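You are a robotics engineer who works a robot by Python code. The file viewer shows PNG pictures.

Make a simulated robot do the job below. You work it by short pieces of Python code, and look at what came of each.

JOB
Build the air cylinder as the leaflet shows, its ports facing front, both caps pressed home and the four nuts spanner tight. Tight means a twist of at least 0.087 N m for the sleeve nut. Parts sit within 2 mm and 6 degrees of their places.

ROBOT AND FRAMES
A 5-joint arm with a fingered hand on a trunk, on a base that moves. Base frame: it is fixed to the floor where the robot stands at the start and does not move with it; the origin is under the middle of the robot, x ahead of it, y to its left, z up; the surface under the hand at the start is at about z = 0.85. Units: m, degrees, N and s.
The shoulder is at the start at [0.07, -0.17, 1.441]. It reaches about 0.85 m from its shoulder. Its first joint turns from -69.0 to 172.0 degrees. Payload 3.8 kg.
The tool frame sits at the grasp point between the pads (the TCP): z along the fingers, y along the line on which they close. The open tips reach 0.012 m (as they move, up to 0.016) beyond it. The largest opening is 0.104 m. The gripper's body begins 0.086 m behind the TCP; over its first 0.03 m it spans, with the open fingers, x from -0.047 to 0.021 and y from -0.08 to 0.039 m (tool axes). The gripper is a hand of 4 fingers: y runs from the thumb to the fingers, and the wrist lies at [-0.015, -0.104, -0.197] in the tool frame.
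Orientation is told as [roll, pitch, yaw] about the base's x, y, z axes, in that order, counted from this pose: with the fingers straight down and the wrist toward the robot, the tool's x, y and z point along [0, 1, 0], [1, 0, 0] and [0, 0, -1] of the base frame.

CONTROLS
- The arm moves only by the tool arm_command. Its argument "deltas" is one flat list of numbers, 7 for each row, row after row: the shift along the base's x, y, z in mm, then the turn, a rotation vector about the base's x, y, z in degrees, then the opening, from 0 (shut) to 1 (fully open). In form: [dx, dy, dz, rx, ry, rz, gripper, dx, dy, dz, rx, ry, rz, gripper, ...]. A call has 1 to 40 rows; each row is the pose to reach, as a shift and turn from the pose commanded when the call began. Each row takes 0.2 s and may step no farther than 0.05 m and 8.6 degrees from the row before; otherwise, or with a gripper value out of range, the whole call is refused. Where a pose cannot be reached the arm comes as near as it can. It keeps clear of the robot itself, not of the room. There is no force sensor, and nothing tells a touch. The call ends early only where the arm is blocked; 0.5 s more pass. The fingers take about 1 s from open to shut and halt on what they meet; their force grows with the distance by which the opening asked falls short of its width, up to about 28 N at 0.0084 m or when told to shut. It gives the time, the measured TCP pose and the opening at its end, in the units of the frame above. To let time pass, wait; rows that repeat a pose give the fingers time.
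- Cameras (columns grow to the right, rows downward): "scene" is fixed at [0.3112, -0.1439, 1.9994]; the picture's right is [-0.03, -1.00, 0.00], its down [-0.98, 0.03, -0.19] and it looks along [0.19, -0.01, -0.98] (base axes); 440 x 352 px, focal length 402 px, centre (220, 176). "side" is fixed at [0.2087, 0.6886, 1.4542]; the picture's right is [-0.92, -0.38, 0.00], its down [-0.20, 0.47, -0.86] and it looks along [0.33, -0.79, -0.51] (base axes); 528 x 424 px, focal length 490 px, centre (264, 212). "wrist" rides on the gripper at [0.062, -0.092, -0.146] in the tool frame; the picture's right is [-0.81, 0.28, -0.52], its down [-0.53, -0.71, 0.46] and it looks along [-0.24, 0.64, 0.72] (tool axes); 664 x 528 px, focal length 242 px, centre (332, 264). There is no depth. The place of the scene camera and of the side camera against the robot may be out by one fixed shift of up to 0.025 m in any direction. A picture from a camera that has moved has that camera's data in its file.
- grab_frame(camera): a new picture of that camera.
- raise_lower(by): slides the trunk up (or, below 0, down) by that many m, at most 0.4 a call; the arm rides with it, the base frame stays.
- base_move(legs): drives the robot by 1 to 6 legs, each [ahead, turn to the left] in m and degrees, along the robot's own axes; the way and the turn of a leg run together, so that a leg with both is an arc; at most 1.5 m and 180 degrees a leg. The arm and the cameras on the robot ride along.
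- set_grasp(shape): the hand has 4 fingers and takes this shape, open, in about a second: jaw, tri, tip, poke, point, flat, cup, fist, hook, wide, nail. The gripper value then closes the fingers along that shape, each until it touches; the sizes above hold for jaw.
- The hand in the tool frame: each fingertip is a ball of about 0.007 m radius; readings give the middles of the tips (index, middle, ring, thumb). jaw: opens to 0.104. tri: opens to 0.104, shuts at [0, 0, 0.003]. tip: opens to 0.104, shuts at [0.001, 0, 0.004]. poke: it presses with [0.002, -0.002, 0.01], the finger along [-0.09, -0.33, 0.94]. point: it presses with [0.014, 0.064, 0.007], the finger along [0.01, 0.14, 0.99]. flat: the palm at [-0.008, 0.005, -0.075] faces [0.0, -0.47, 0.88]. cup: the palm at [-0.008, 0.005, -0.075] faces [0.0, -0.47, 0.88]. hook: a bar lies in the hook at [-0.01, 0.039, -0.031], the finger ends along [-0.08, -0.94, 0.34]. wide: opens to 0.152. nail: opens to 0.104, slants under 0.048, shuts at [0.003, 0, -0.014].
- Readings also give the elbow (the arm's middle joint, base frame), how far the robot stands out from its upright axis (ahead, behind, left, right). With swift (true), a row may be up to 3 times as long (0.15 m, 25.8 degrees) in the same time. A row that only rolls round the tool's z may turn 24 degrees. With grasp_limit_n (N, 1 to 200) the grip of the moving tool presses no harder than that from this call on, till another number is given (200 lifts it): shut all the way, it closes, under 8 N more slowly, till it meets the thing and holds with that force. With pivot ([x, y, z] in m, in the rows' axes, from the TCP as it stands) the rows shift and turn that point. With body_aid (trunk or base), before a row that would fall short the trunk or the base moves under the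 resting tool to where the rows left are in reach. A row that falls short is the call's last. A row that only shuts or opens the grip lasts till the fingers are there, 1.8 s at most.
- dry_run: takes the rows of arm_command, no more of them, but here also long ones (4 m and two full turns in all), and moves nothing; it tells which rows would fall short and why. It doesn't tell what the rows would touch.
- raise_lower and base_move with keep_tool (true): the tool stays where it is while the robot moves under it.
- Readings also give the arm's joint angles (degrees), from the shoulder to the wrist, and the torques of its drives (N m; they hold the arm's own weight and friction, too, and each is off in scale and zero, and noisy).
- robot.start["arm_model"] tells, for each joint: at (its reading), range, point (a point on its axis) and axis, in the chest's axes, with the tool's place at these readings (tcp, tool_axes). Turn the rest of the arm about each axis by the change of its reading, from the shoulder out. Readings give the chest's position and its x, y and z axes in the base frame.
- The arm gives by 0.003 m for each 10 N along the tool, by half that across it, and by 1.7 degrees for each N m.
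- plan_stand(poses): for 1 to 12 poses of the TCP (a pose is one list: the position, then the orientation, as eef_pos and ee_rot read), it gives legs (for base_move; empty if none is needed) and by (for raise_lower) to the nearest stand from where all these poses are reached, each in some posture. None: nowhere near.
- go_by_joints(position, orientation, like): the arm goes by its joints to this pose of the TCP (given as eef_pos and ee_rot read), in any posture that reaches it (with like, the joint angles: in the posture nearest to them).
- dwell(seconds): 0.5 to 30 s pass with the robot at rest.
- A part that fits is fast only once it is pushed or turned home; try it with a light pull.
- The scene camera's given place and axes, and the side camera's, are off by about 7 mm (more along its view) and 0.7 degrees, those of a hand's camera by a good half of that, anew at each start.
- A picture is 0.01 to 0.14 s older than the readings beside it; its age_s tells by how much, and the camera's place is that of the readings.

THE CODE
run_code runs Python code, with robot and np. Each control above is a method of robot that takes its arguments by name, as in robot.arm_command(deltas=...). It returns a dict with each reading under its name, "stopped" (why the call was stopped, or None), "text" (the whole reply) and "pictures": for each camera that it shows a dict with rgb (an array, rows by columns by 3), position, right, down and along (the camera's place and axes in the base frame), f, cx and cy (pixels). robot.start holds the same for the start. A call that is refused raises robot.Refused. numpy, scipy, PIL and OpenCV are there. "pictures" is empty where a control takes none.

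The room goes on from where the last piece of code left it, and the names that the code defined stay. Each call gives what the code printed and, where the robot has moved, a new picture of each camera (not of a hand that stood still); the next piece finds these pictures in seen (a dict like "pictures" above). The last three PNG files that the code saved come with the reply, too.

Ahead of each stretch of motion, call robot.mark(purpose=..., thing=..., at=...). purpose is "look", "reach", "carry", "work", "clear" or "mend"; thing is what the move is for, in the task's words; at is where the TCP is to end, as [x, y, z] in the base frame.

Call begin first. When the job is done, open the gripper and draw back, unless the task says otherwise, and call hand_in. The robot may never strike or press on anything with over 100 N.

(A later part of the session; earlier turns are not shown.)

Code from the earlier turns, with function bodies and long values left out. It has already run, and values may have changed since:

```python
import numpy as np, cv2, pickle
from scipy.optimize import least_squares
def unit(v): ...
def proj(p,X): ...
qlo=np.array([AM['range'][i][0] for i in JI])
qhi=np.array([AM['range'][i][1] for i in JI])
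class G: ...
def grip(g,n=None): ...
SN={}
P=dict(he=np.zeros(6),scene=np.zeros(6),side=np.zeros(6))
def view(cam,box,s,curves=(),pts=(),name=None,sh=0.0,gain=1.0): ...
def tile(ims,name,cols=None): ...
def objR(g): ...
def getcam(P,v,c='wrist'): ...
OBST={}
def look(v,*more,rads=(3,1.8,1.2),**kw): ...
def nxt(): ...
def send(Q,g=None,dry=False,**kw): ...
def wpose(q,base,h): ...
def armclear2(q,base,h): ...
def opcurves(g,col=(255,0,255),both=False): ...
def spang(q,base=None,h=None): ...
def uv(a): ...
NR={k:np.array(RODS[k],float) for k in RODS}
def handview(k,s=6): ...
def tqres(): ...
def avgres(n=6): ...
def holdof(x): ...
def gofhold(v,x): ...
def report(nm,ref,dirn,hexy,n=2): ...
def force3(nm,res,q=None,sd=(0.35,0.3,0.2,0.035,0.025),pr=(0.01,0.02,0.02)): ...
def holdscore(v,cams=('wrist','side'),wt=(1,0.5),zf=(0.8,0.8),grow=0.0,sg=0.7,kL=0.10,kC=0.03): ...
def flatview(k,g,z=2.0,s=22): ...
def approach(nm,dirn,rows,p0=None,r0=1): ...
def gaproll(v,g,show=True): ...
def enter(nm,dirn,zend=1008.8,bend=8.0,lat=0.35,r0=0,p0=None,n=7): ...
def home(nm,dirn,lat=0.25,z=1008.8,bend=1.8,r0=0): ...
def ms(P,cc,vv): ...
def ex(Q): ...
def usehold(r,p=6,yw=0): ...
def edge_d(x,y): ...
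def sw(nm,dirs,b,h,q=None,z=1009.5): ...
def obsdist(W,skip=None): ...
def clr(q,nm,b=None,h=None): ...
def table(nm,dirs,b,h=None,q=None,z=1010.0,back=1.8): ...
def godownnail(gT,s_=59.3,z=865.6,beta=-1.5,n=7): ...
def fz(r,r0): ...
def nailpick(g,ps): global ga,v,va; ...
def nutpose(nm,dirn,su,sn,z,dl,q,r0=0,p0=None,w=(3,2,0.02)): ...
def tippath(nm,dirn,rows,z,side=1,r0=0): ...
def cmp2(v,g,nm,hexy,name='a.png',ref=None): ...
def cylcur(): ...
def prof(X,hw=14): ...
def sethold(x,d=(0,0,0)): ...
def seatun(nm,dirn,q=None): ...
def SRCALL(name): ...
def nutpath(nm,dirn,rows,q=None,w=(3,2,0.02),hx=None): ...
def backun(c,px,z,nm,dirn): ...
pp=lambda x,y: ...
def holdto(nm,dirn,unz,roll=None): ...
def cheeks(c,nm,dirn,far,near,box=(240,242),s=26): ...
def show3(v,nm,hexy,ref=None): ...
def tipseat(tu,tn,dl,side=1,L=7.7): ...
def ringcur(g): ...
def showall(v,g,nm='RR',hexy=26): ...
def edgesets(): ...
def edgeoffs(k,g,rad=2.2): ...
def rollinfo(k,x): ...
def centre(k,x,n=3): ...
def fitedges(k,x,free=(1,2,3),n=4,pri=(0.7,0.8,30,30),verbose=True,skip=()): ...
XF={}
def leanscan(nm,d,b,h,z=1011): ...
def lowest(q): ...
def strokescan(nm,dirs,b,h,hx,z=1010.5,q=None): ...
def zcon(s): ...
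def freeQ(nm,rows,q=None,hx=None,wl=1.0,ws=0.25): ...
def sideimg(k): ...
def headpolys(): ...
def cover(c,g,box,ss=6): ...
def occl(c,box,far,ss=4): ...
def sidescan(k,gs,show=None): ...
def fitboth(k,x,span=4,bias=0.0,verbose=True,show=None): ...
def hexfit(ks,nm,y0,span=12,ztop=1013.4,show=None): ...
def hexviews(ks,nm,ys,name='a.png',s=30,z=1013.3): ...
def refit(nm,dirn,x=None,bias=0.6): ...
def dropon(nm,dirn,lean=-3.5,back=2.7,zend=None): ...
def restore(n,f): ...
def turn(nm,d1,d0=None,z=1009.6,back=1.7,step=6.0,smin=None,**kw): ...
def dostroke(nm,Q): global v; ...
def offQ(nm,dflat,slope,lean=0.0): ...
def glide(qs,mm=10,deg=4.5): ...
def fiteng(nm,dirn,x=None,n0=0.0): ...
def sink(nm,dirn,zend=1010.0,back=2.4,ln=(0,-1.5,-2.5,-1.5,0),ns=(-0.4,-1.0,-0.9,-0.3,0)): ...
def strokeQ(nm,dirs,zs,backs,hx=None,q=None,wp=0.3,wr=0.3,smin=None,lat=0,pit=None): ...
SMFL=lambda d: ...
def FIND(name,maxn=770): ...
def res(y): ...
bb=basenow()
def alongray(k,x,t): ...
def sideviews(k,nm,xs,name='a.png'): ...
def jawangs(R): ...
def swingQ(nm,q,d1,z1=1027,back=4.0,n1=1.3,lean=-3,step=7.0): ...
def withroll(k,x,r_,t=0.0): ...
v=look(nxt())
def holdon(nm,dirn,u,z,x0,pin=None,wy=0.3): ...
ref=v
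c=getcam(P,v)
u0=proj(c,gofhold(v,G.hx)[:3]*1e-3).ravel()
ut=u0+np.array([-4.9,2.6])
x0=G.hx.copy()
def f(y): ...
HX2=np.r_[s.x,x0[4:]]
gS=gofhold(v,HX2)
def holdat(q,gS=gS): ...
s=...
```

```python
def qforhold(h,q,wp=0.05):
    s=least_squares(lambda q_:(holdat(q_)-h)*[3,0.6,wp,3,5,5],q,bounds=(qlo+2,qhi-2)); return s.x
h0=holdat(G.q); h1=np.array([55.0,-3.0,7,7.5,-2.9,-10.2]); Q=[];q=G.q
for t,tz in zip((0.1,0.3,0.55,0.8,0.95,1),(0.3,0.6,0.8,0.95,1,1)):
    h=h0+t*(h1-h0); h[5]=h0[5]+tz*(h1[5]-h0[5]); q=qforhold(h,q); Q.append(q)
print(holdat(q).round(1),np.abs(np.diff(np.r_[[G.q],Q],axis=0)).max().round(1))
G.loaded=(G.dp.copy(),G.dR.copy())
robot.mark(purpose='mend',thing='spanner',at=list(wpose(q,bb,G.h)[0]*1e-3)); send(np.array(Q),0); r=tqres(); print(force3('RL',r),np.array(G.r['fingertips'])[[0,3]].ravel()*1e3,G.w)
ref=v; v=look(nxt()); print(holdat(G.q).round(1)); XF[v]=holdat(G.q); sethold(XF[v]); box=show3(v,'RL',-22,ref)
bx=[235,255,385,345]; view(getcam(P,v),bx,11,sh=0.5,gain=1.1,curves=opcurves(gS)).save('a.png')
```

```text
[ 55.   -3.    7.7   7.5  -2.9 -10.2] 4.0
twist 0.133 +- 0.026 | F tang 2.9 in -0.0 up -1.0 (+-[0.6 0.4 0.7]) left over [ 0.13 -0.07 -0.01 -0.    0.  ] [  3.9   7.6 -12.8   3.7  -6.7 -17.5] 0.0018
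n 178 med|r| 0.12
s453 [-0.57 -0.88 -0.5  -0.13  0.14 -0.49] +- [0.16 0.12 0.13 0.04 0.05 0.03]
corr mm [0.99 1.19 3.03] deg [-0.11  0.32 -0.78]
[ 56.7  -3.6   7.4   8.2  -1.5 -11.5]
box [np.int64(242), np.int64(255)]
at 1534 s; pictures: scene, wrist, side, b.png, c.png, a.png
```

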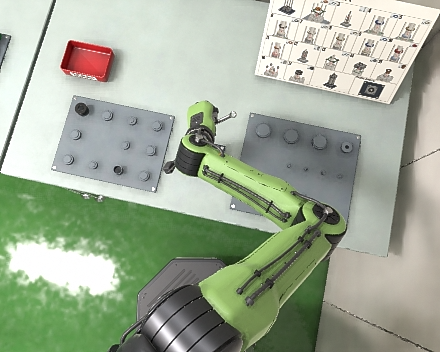

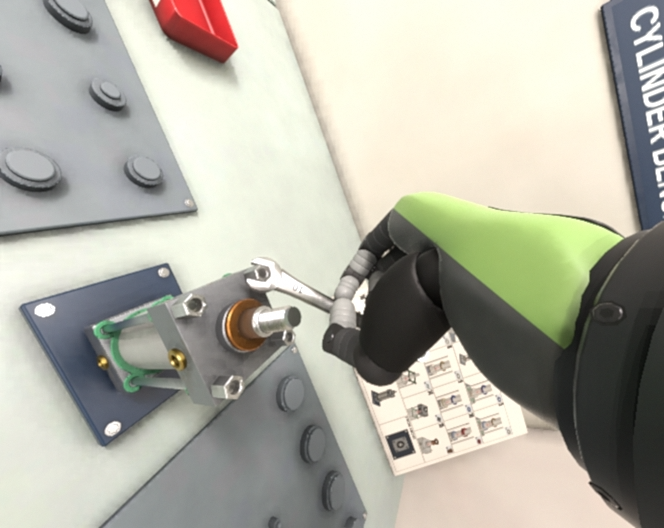

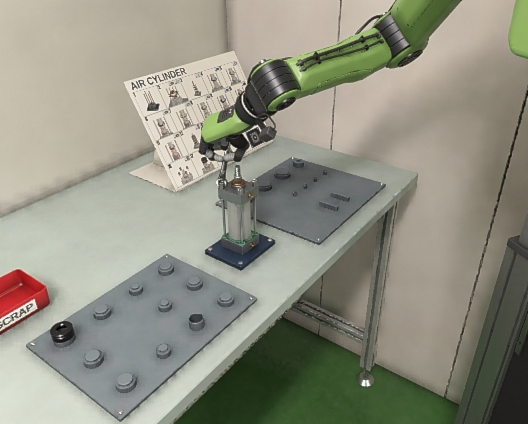

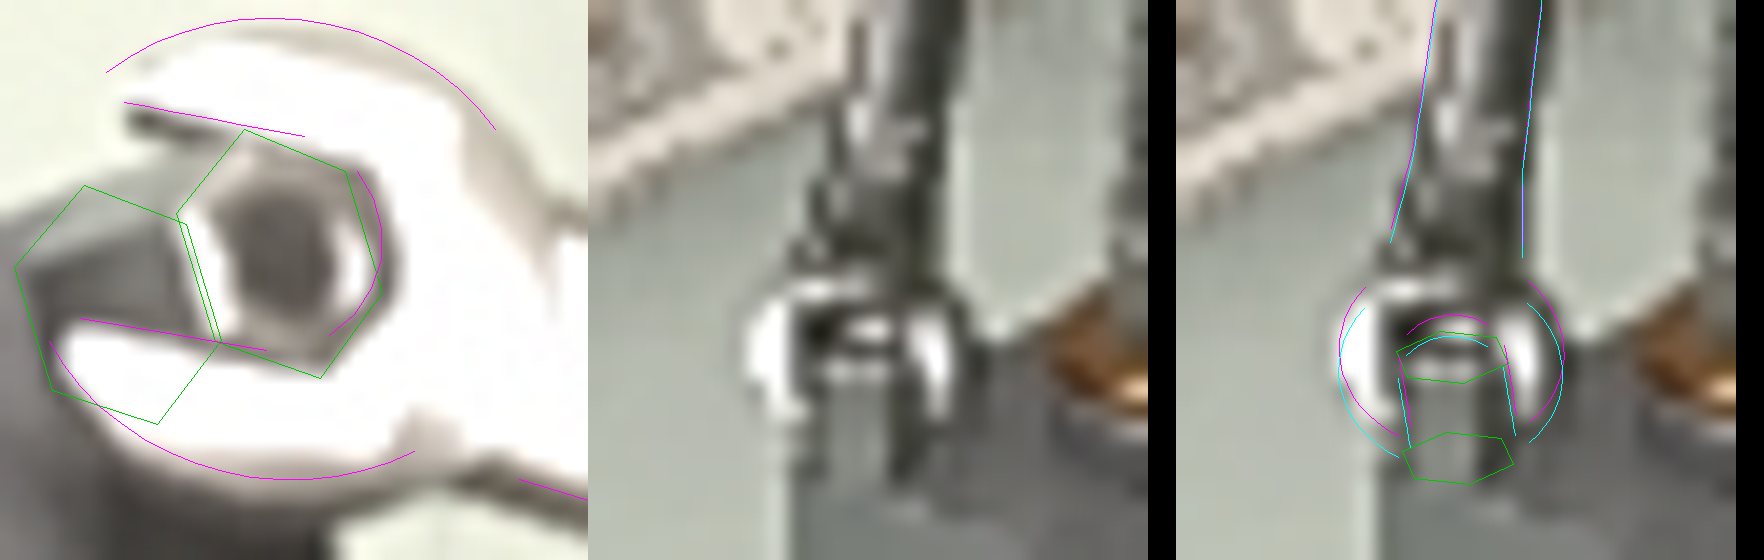

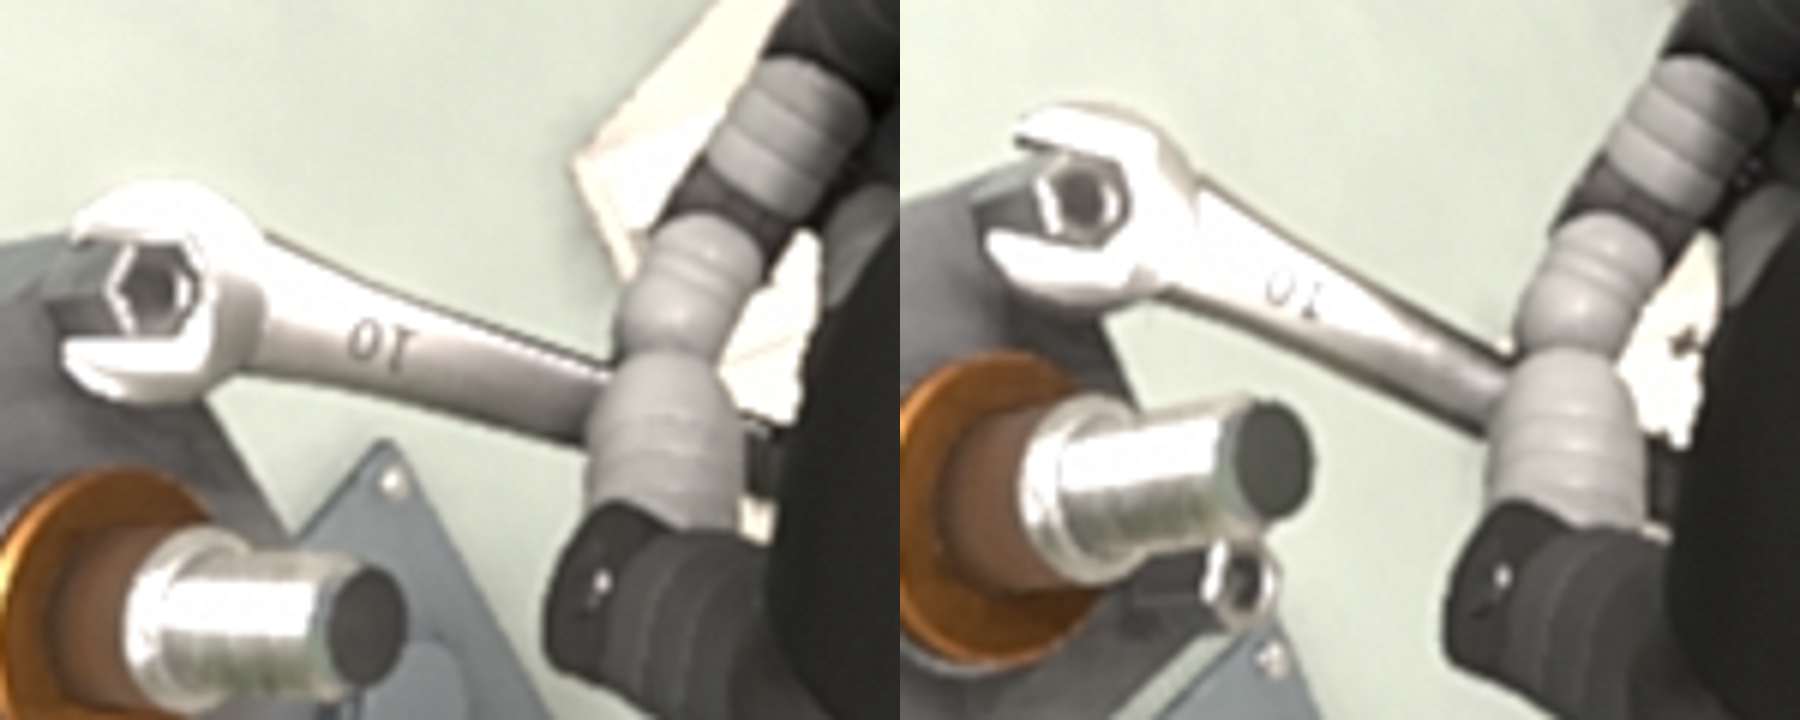

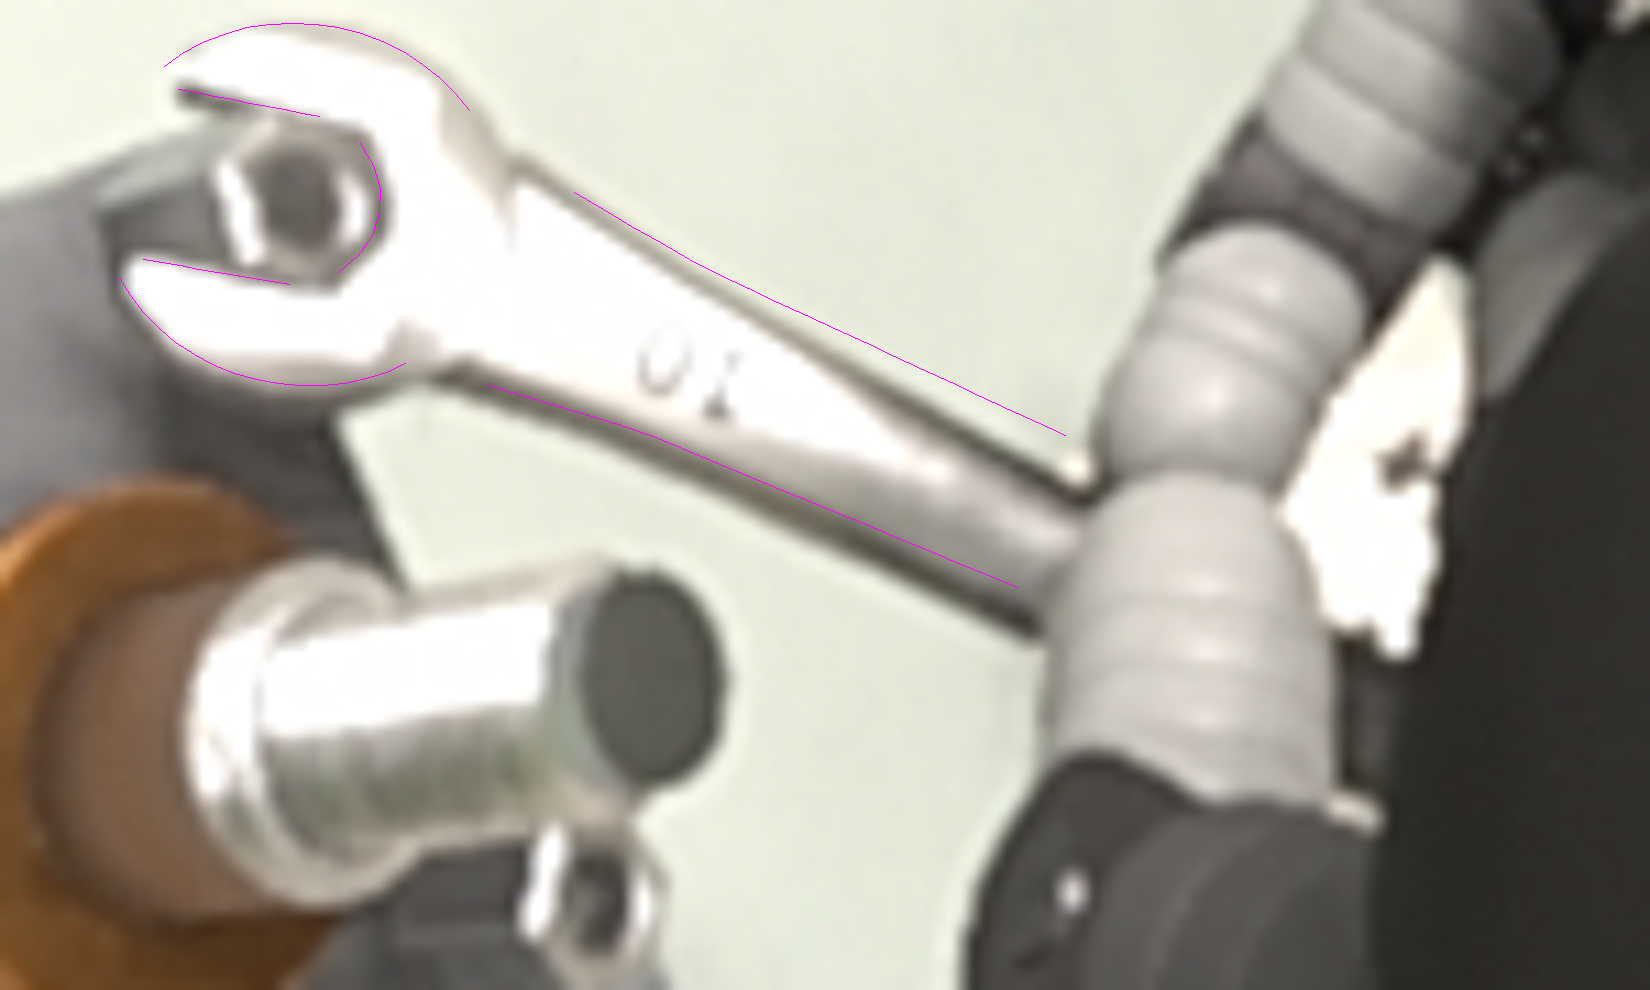

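```python
c=getcam(P,v); ut=proj(c,gS[:3]*1e-3).ravel()+np.array([0.8,0.7]); x0=np.r_[holdat(G.q)[:4],-2.6,-6.3]
def f(y):
    g=gofhold(v,y); a=jawangs(objR(g)); d=g[:2]-NR['RL']; RS=objR(g)
    e=proj(c,(g[:3]+np.array([[-30,-1.4,0],[-52,-1.4,0]])@RS.T)*1e-3); t=unit(e[1]-e[0]); m=np.array([235+1030/11,255+553/11])-0.5-e[1]
    return np.r_[(proj(c,g[:3]*1e-3).ravel()-ut)/0.4,(d@uv(124+90))/0.5,(g[2]-1012.0)/0.7,(a[0]-124)/1.5,a[2]/1.5,(m[0]*t[1]-m[1]*t[0])/0.4,(y[4]+2.6)/0.5,(y[5]+6.3)/1.5]
s=least_squares(f,x0); gS=gofhold(v,s.x); print(s.x.round(1),s.fun.round(1)); sethold(s.x); print(seatun('RL',124))
def holdat(q):
    p,R=wpose(q,bb,G.h); RS=objR(gS); t=R.T@RS[:,0]; X=R.T@(gS[:3]+RS@[0,-1.4,0]-p); d=(X[0]-3.0)/t[0]; Y=X-d*t
    y=least_squares(lambda y:(holdof(np.r_[d,y,Y[1:]])[1]-R.T@RS).ravel(),[0,5,10]).x; return np.r_[d,y,Y[1:]]
h0=holdat(G.q); print(h0.round(1))
qB=qforhold(h0+[0,0.3,0,-1.5,2.5,-0.3],G.q); qC=qforhold(h0+[0,0.6,0,-3,4.8,-0.9],qB); qD=qforhold(h0+[0,0.6,0,-3.5,5.0,-2.3],qC); print(holdat(qD).round(1),(qD-G.q).round(1))
robot.mark(purpose='mend',thing='spanner',at=list(wpose(qD,bb,G.h)[0]*1e-3))
send(np.array([qB]),0.05); print(force3('RL',tqres()),np.array(G.r['fingertips'])[[0,3]].ravel()*1e3,G.w)
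ref=v; v=look(nxt()); bx=[235,255,385,345]; view(getcam(P,v),bx,11,sh=0.5,gain=1.1,curves=opcurves(gS)).save('a.png'); print(holdat(G.q).round(1))
```

```text
[55.2 -2.9  4.1  7.5 -2.3 -7.7] [ 0.2 -0.4  0.9 -0.6 -0.3 -0.2  0.3  0.6 -0.9]
[  -0.3    0.4 1011.6  123.6   29.9   -0.2]
[55.6 -2.9  4.1  7.5 -2.  -7.9]
[ 55.6  -2.2   7.9   4.    3.  -10.2] [-5.8  4.3  1.   7.6  7.9]
twist 0.083 +- 0.030 | F tang 1.7 in 0.4 up 0.0 (+-[0.6 0.3 0.7]) left over [-0.66  0.5   0.03 -0.    0.04] [  3.2  10.9 -12.7   3.6  -8.5 -16.7] 0.0047
n 184 med|r| 0.09
s454 [ 1.03 -0.98  0.27 -0.08 -0.04 -0.06] +- [0.17 0.11 0.13 0.04 0.05 0.03]
corr mm [1.15 1.17 2.34] deg [ 0.21  0.03 -0.12]
[55.5 -2.2  5.7  5.4  0.5 -8.8]
at 1535 s; pictures: scene, wrist, side, a.png
```

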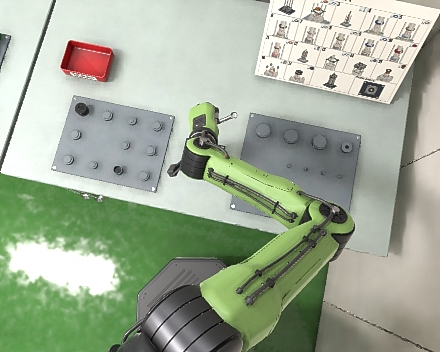

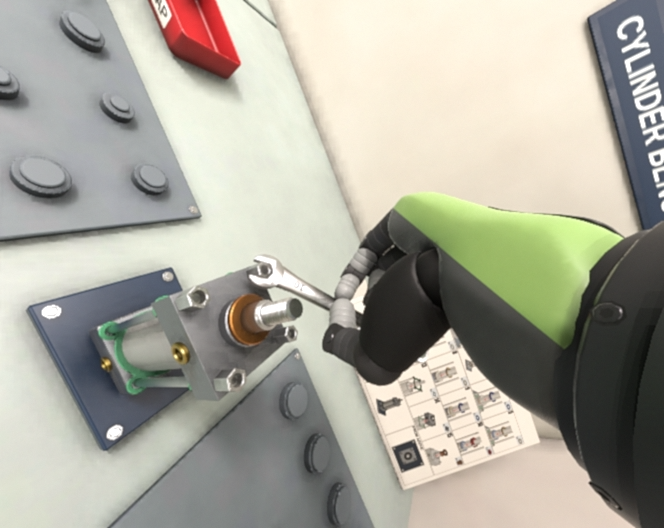

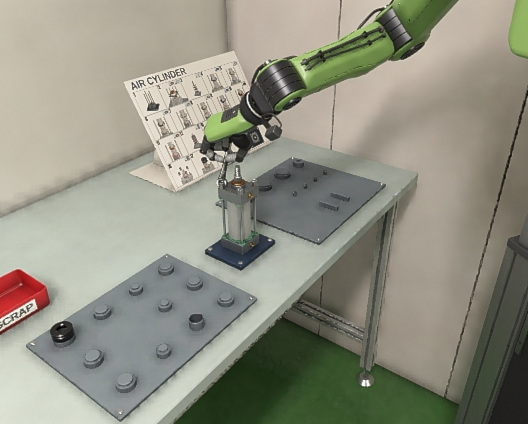

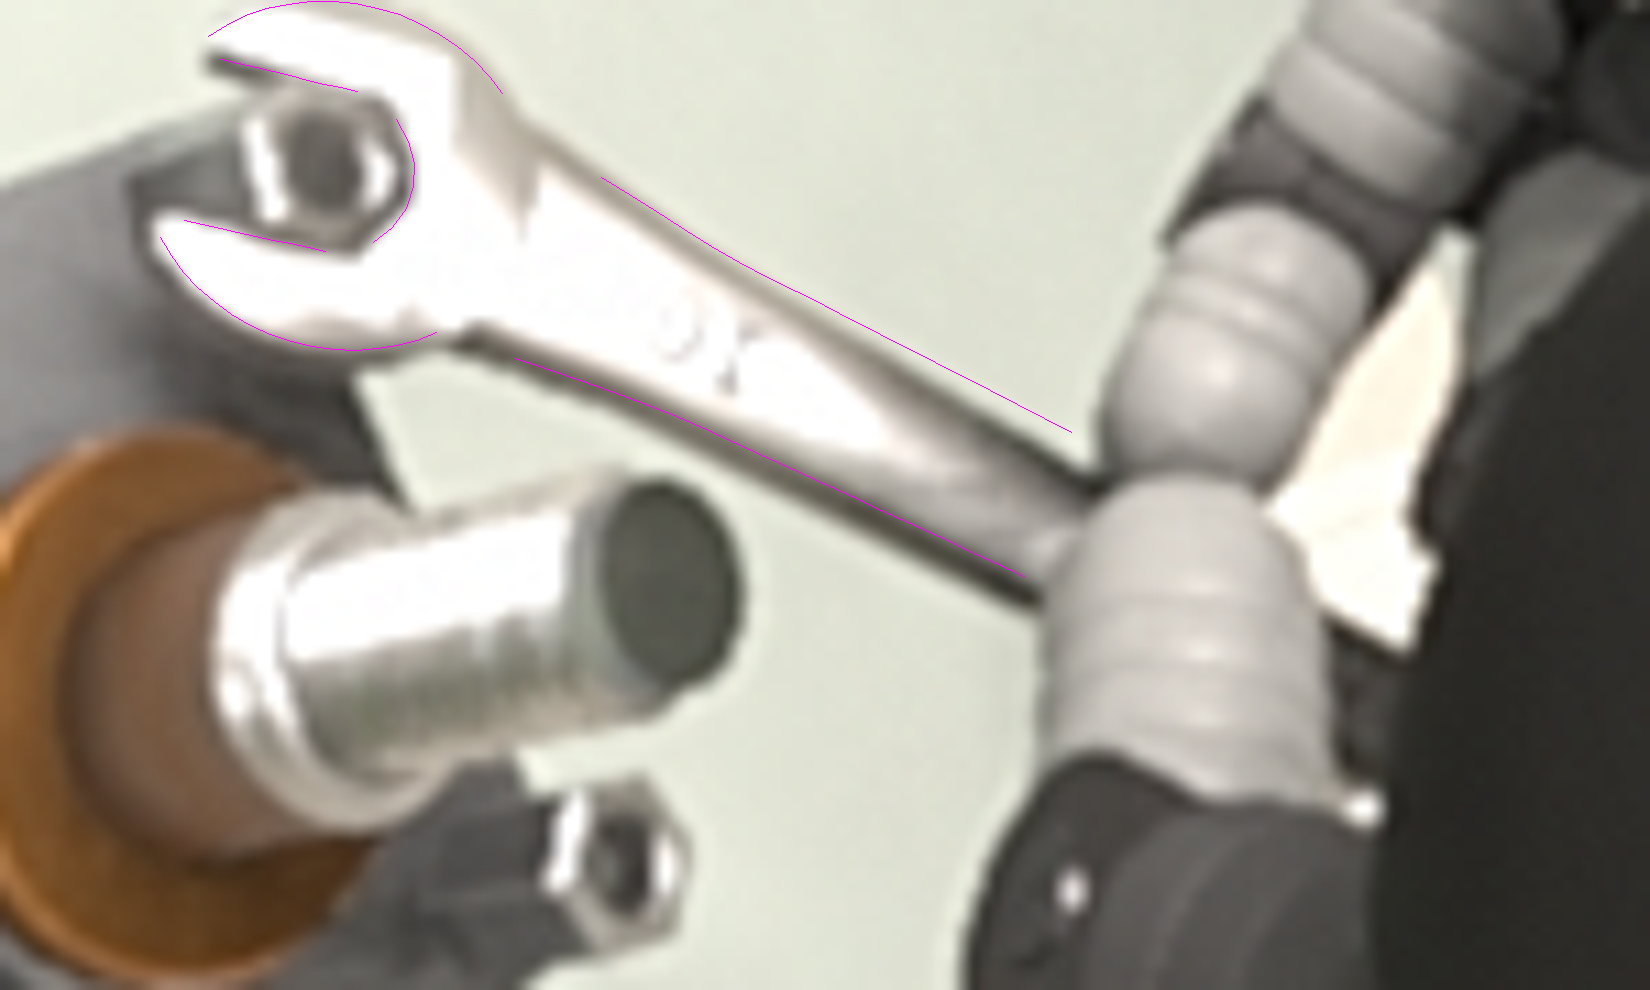

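```python
h0=holdat(G.q); qC=qforhold(h0+[0,0.3,0,-1.0,3.0,-0.3],G.q); qD=qforhold(h0+[0,0.3,0,-1.3,3.2,-1.8],qC)
send(np.array([qC,qD]),0.105); print(force3('RL',tqres()),np.array(G.r['fingertips'])[[0,3]].ravel()*1e3,G.w)
ref=v; v=look(nxt()); bx=[235,245,385,340]; view(getcam(P,v),bx,11,sh=0.5,gain=1.1,curves=opcurves(gS)).save('a.png'); print(holdat(G.q).round(1))
```

```text
twist 0.035 +- 0.032 | F tang 0.7 in -0.2 up -0.9 (+-[0.7 0.3 0.7]) left over [-0.06 -0.01  0.01  0.01 -0.03] [  3.7  14.4 -14.3   1.8 -13.6 -15. ] 0.0134
n 187 med|r| 0.08
s455 [ 0.73 -0.88  0.16 -0.02 -0.05 -0.01] +- [0.17 0.1  0.13 0.03 0.05 0.03]
corr mm [0.12 0.91 2.58] deg [0.09 0.01 0.22]
[ 55.5  -1.5   7.3   4.    4.8 -10.3]
at 1535 s; pictures: scene, wrist, side, a.png
```

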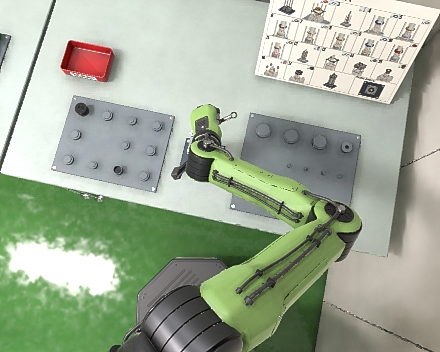

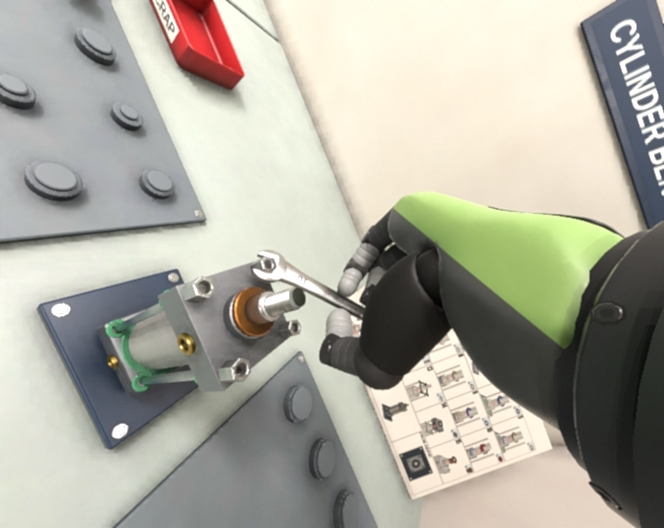

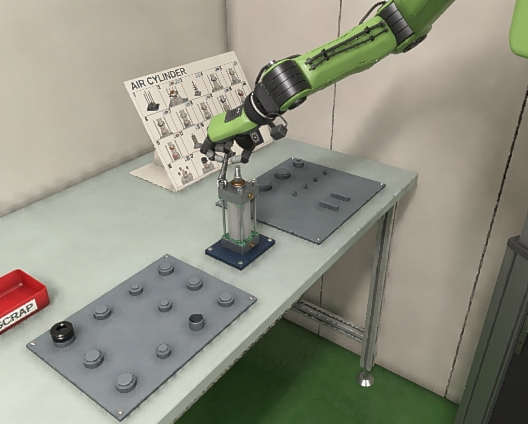

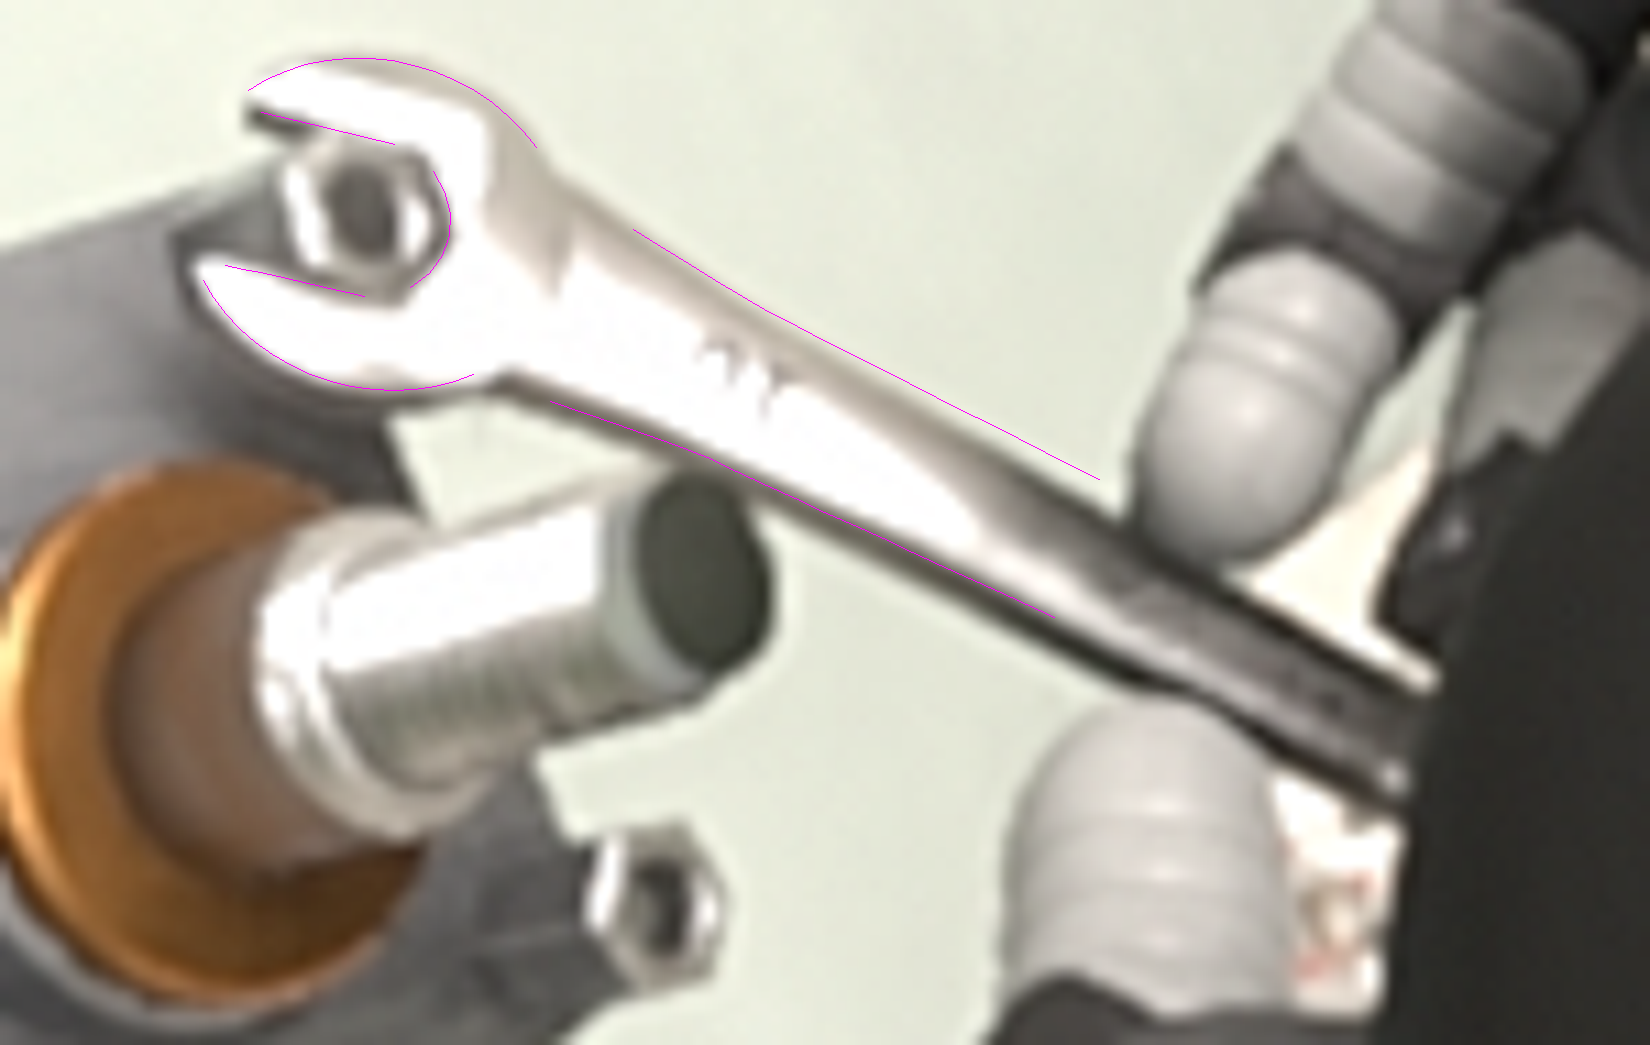

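```python
h0=holdat(G.q); q1_=qforhold(h0+[0,0,0,0,-2.8,0],G.q); q2_=qforhold(h0+[0,0,0,0,-5.0,0],q1_)
def tips(): return (np.array(G.r['fingertips'])[[0,3]].ravel()*1e3).round(1).tolist(),G.w
grip(0.07,5); print(tips(),force3('RL',tqres())[:22])
send(np.array([q1_]),0.07); print(tips(),force3('RL',tqres())[:22])
grip(0.0,5); print(tips(),force3('RL',tqres())[:22])
ref=v; v=look(nxt()); bx=[235,245,385,340]; view(getcam(P,v),bx,11,sh=0.5,gain=1.1,curves=opcurves(gS)).save('a.png'); print(holdat(G.q).round(1)); tile([handview('s447'),handview(v)],'c.png',cols=2)
```

```text
([4.5, 13.3, -13.4, 2.7, -9.5, -17.7], 0.0104) twist 0.154 +- 0.033 |
([2.9, 12.1, -14.6, 2.6, -9.8, -16.4], 0.0092) twist 0.007 +- 0.032 |
([2.9, 12.1, -14.6, 2.6, -9.8, -16.4], 0.009) twist 0.027 +- 0.032 |
n 190 med|r| 0.10
s456 [-0.09 -0.54 -0.05 -0.05 -0.01  0.01] +- [0.16 0.1  0.13 0.03 0.05 0.03]
corr mm [0.01 1.41 2.61] deg [ 0.36 -0.04  0.18]
[ 55.1  -1.7   7.2   3.9   1.9 -10. ]
at 1538 s; pictures: scene, wrist, side, a.png, c.png
```

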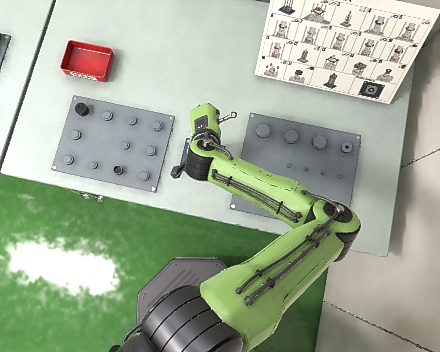

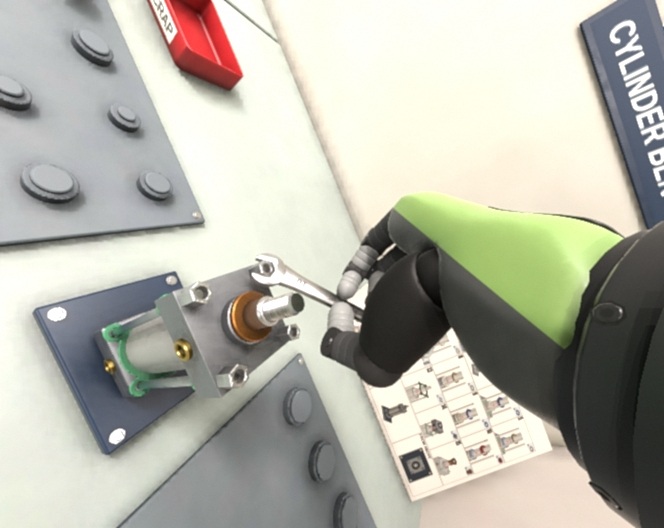

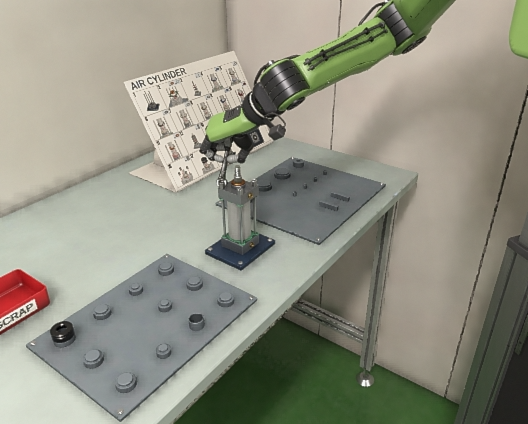

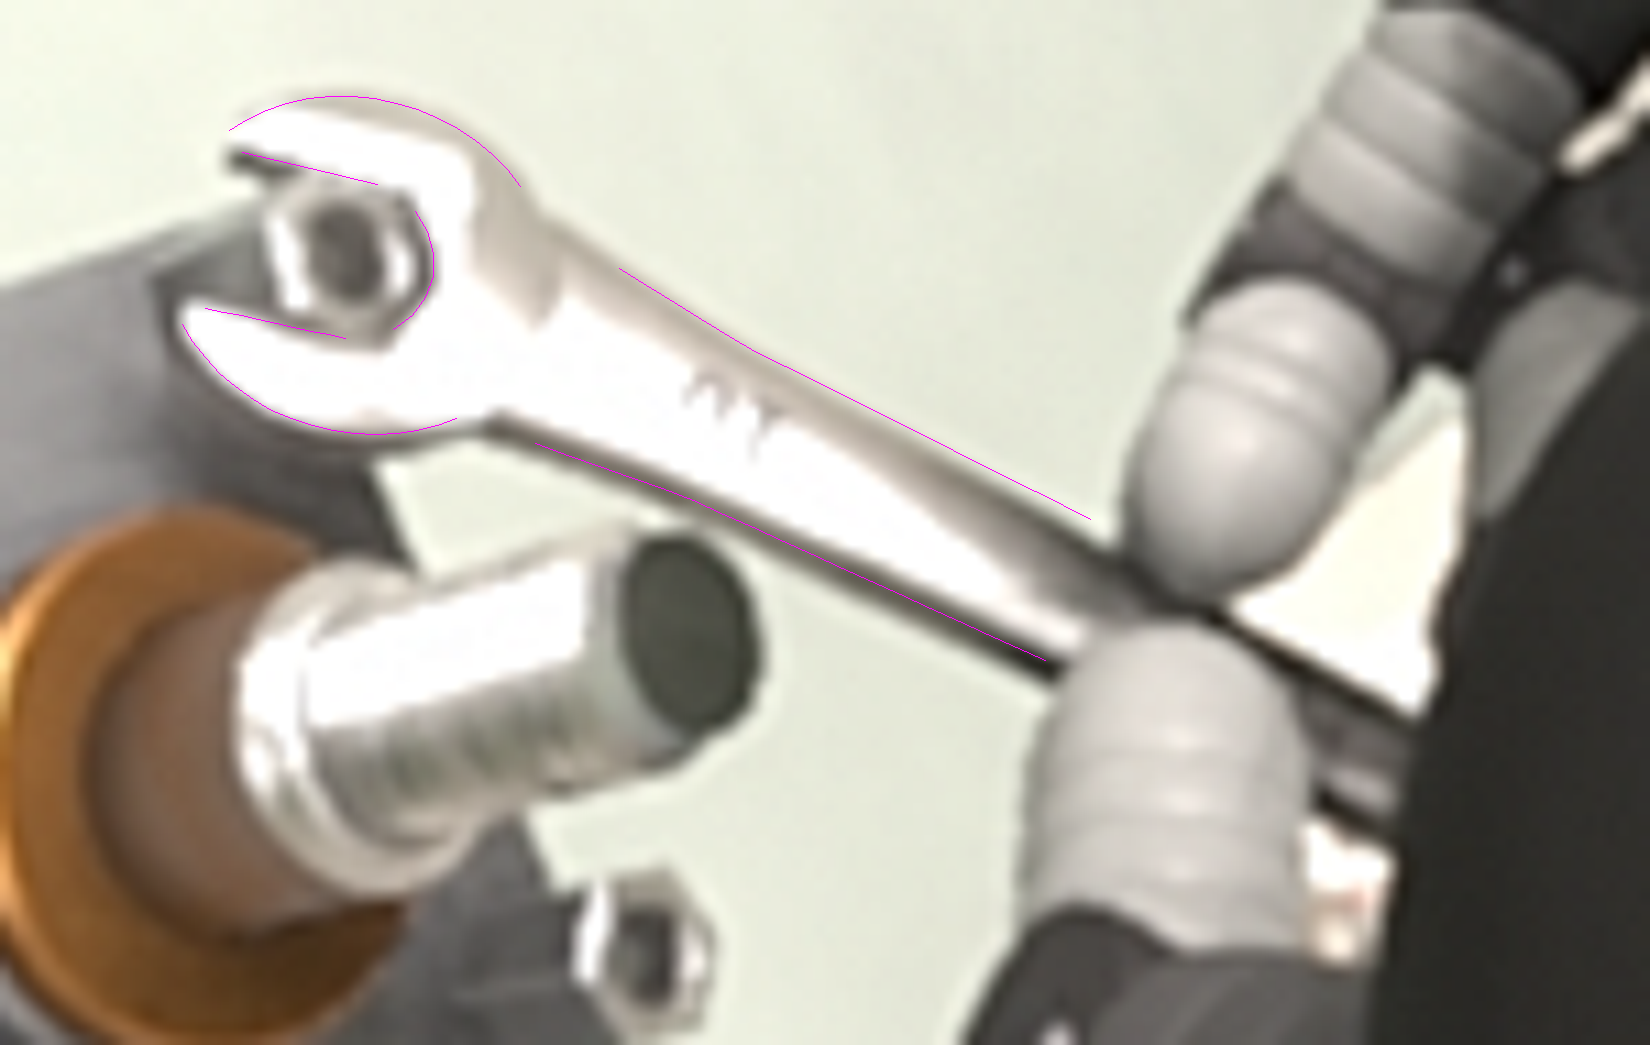

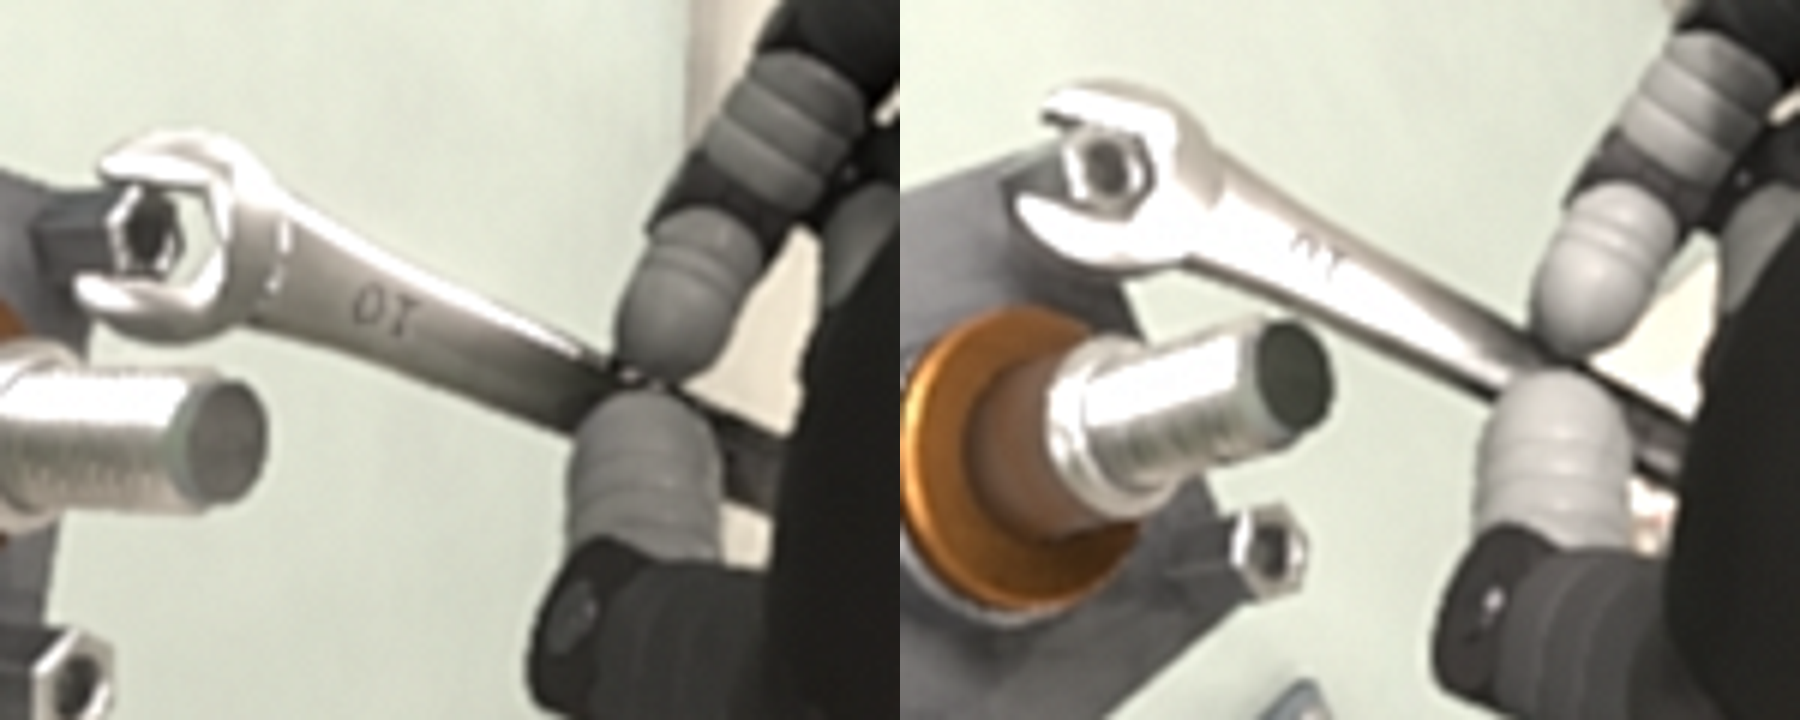

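```python
c=getcam(P,v); ut=proj(c,gS[:3]*1e-3).ravel()+np.array([-0.4,0.5]); x0=np.r_[holdat(G.q)[:4],1.3,-8.2]
def f(y):
    g=gofhold(v,y); a=jawangs(objR(g)); d=g[:2]-NR['RL']; RS=objR(g)
    e=proj(c,(g[:3]+np.array([[-30,-1.4,0],[-52,-1.4,0]])@RS.T)*1e-3); t=unit(e[1]-e[0]); m=np.array([235+1060/11,245+607/11])-0.5-e[1]
    return np.r_[(proj(c,g[:3]*1e-3).ravel()-ut)/0.4,(d@uv(125+90))/0.5,(g[2]-1012.0)/0.7,(a[0]-125)/1.5,a[2]/1.5,(m[0]*t[1]-m[1]*t[0])/0.4,(y[4]-1.3)/0.5,(y[5]+8.2)/0.7]
s=least_squares(f,x0); HX0=s.x.copy(); sethold(HX0); XF[v]=HX0.copy(); print(HX0.round(1),s.fun.round(1),seatun('RL',126))
for n in ['armclear2','handcaps','obsdist','clr','spang','clearfun','turnto']:
    try:
        s_=FIND(n)
        if s_: print(s_)
        else: SRCALL(n)
    except Exception as e: print(n,'?',e)
```

```text
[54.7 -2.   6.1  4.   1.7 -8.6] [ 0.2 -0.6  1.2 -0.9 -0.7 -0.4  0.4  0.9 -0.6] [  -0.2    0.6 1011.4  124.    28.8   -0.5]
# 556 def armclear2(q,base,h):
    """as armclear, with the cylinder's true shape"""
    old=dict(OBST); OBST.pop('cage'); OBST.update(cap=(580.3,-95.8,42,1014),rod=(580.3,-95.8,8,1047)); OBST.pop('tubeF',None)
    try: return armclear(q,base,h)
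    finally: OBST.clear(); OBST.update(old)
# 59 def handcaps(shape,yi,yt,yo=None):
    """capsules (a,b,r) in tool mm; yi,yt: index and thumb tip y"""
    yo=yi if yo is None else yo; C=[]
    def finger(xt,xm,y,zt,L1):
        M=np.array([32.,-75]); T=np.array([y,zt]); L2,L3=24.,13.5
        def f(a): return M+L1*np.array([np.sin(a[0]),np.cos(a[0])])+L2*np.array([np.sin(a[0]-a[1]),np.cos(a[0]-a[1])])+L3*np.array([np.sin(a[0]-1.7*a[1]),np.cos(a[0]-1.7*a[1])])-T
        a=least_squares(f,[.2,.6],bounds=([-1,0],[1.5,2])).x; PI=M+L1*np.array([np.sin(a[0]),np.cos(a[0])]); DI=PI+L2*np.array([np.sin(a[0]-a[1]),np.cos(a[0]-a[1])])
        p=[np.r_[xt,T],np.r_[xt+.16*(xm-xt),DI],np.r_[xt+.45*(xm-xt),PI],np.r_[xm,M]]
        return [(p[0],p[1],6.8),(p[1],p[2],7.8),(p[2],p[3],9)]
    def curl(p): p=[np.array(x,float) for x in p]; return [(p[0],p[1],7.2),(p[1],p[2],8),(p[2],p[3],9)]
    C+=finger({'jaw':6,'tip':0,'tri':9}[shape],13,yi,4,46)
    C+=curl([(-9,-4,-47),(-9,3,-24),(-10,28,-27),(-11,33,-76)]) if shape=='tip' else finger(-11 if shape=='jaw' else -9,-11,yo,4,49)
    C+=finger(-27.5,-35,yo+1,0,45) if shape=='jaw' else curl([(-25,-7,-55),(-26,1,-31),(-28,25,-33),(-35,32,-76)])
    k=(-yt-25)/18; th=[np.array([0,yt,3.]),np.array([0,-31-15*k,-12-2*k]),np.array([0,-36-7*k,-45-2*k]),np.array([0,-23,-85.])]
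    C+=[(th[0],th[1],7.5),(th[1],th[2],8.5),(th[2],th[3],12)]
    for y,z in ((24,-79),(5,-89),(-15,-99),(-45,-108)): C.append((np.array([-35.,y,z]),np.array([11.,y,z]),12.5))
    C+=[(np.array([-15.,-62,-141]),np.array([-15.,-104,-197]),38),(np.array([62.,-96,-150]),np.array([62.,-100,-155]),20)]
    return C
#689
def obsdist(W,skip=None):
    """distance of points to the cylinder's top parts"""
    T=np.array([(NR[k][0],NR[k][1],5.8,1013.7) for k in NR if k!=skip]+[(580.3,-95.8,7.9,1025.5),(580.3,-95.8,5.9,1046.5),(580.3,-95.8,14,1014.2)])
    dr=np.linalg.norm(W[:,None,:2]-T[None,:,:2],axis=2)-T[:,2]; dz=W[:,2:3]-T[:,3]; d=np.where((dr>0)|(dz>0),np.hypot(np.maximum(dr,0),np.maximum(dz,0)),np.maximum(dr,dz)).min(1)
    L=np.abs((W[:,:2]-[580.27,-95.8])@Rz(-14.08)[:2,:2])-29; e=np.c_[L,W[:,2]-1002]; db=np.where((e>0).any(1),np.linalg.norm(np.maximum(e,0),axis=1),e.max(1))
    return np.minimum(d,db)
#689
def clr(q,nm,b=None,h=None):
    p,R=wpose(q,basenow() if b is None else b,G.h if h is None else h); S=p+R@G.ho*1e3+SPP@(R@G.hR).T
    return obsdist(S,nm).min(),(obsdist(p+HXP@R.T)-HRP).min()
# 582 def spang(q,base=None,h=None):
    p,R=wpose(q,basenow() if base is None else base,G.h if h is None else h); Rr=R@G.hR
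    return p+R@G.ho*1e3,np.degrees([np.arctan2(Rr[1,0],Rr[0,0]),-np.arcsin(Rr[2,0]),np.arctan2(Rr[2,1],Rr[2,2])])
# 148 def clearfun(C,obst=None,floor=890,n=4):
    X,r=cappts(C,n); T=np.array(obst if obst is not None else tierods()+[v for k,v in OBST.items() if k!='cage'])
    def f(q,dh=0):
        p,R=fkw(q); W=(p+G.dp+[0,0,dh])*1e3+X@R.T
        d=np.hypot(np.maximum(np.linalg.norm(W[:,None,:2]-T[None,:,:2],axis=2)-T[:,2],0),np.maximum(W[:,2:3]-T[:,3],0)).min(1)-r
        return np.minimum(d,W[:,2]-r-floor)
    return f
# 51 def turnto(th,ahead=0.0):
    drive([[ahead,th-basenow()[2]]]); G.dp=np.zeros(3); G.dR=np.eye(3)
at 1538 s; pictures: none, as the robot has not moved
```

```python
SRCALL('armclear'); print(OBST)
CEN=np.array([548.5,-242.7]); SLEN=np.array([-58.15,0,0])
def laypose(b,h,yaw,q,off=(0,0),z=862.0,wy=0.3,wxy=0.15,sl0=0):
    def f(q):
        c,a=spang(q,b,h); p,R=wpose(q,b,h); m=c+R@G.hR@SLEN
        return np.r_[wxy*(m[:2]-CEN-off),3*(m[2]-z),wy*((a[0]-yaw+180)%360-180),1.0*(a[1]-sl0),0.4*a[2]]
    s=least_squares(f,np.clip(q,qlo+2.1,qhi-2.1),bounds=(qlo+2,qhi-2),max_nfev=40); c,a=spang(s.x,b,h); p,R=wpose(s.x,b,h); return s.x,(c+R@G.hR@SLEN),a,s.cost
for th in (10,20,30,43,55,70):
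  b=np.array([bb[0],bb[1],th])
  for h in (G.h,1.40):
    best=None
    for qi in ([-20,20,80,-60,140],[-20,0,70,-60,160],[0,0,70,-70,150],[-40,40,90,-40,160]):
        o=laypose(b,h,-10.3,np.array(qi,float))
        if best is None or o[3]<best[3]: best=o
    q,m,a,cst=best; print(th,round(h,2),q.round(),(m[:2]-CEN).round(),a.round(),'cost %.0f'%cst,armclear2(q,b,h)[:3])
```

```text
# 62 def armclear(q,base,h,skip=()):
    """least clearance (mm) of arm links and chest to listed upright obstacles and the table"""
    p,R,J=fk(q,True); Rb=Rz(base[2]); o=np.array([base[0],base[1],h]); w=lambda x:(Rb@x+o)*1e3
    E,Wp=w(J[2][0]),w(J[3][0]); Sh=w(SH); tool=lambda x:w(p+R@np.array(x)*1e-3)
    caps=[('upper',Sh,E,62),('fore',E,Wp,48),('wrist',Wp,tool((-15,-62,-141)),42),('cam',tool((62,-96,-150)),tool((62,-100,-155)),22)]; best=(999,)
    for nm,a,b,r in caps:
        X=a+np.linspace(0,1,15)[:,None]*(b-a)
        for k,(x,y,rr,zt) in OBST.items():
            if k in skip: continue
            d=np.hypot(np.maximum(np.hypot(X[:,0]-x,X[:,1]-y)-rr,0),np.maximum(X[:,2]-zt,0)).min()-r
            if d<best[0]: best=(round(d),nm,k)
        dn=X[:,0]*0.970-X[:,1]*0.2436; d=np.hypot(np.maximum(418-dn,0),np.maximum(X[:,2]-862,0)).min()-r
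        if d<best[0]: best=(round(d),nm,'table')
        d=(X[:,1]+610+0.148*X[:,0]).min()-r
        if d<best[0]: best=(round(d),nm,'wall')
    return best
{'cage': (580, -96, 35, 1047), 'tubeF': (580.3, -95.9, 41, 1002)}
10 1.48 [ 14.  13.  62. -77. 110.] [ -3. -11.] [-9.  1. 21.] cost 36 (74, 'fore', 'cap')
10 1.4 [ 11.  15.  81. -94. 111.] [ -3. -12.] [-9.  1. 19.] cost 29 (67, 'fore', 'cap')
20 1.48 [  8.  20.  66. -81. 122.] [-2. -8.] [-11.   1.  13.] cost 14 (44, 'fore', 'cap')
20 1.4 [  6.  22.  84. -99. 122.] [-1. -7.] [-11.   0.  10.] cost 8 (33, 'fore', 'cap')
30 1.48 [  2.  25.  67. -85. 131.] [-1. -3.] [-11.   0.   4.] cost 2 (12, 'fore', 'cap')
30 1.4 [  -1.   28.   86. -103.  130.] [-0. -0.] [-10.   0.   0.] cost 0 (-1, 'fore', 'cap')
43 1.48 [ -7.  30.  67. -88. 140.] [0. 4.] [-7. -1. -7.] cost 5 (-20, 'fore', 'cap')
43 1.4 [ -11.   35.   86. -106.  139.] [1. 9.] [ -5.  -1. -13.] cost 15 (-31, 'fore', 'cap')
55 1.48 [-18.  33.  68. -88. 147.] [-1.  9.] [  2.  -1. -16.] cost 29 (-22, 'cam', 'cap')
55 1.4 [ -25.   39.   88. -105.  147.] [-4. 15.] [  6.  -2. -22.] cost 56 (-22, 'cam', 'cap')
70 1.48 [-38.  34.  73. -78. 157.] [-11.   5.] [ 18.  -3. -20.] cost 74 (-22, 'cam', 'cap')
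70 1.4 [-55.  43.  97. -86. 164.] [-20.   3.] [ 28.  -3. -22.] cost 113 (11, 'cam', 'cap')
at 1538 s; pictures: none, as the robot has not moved
```

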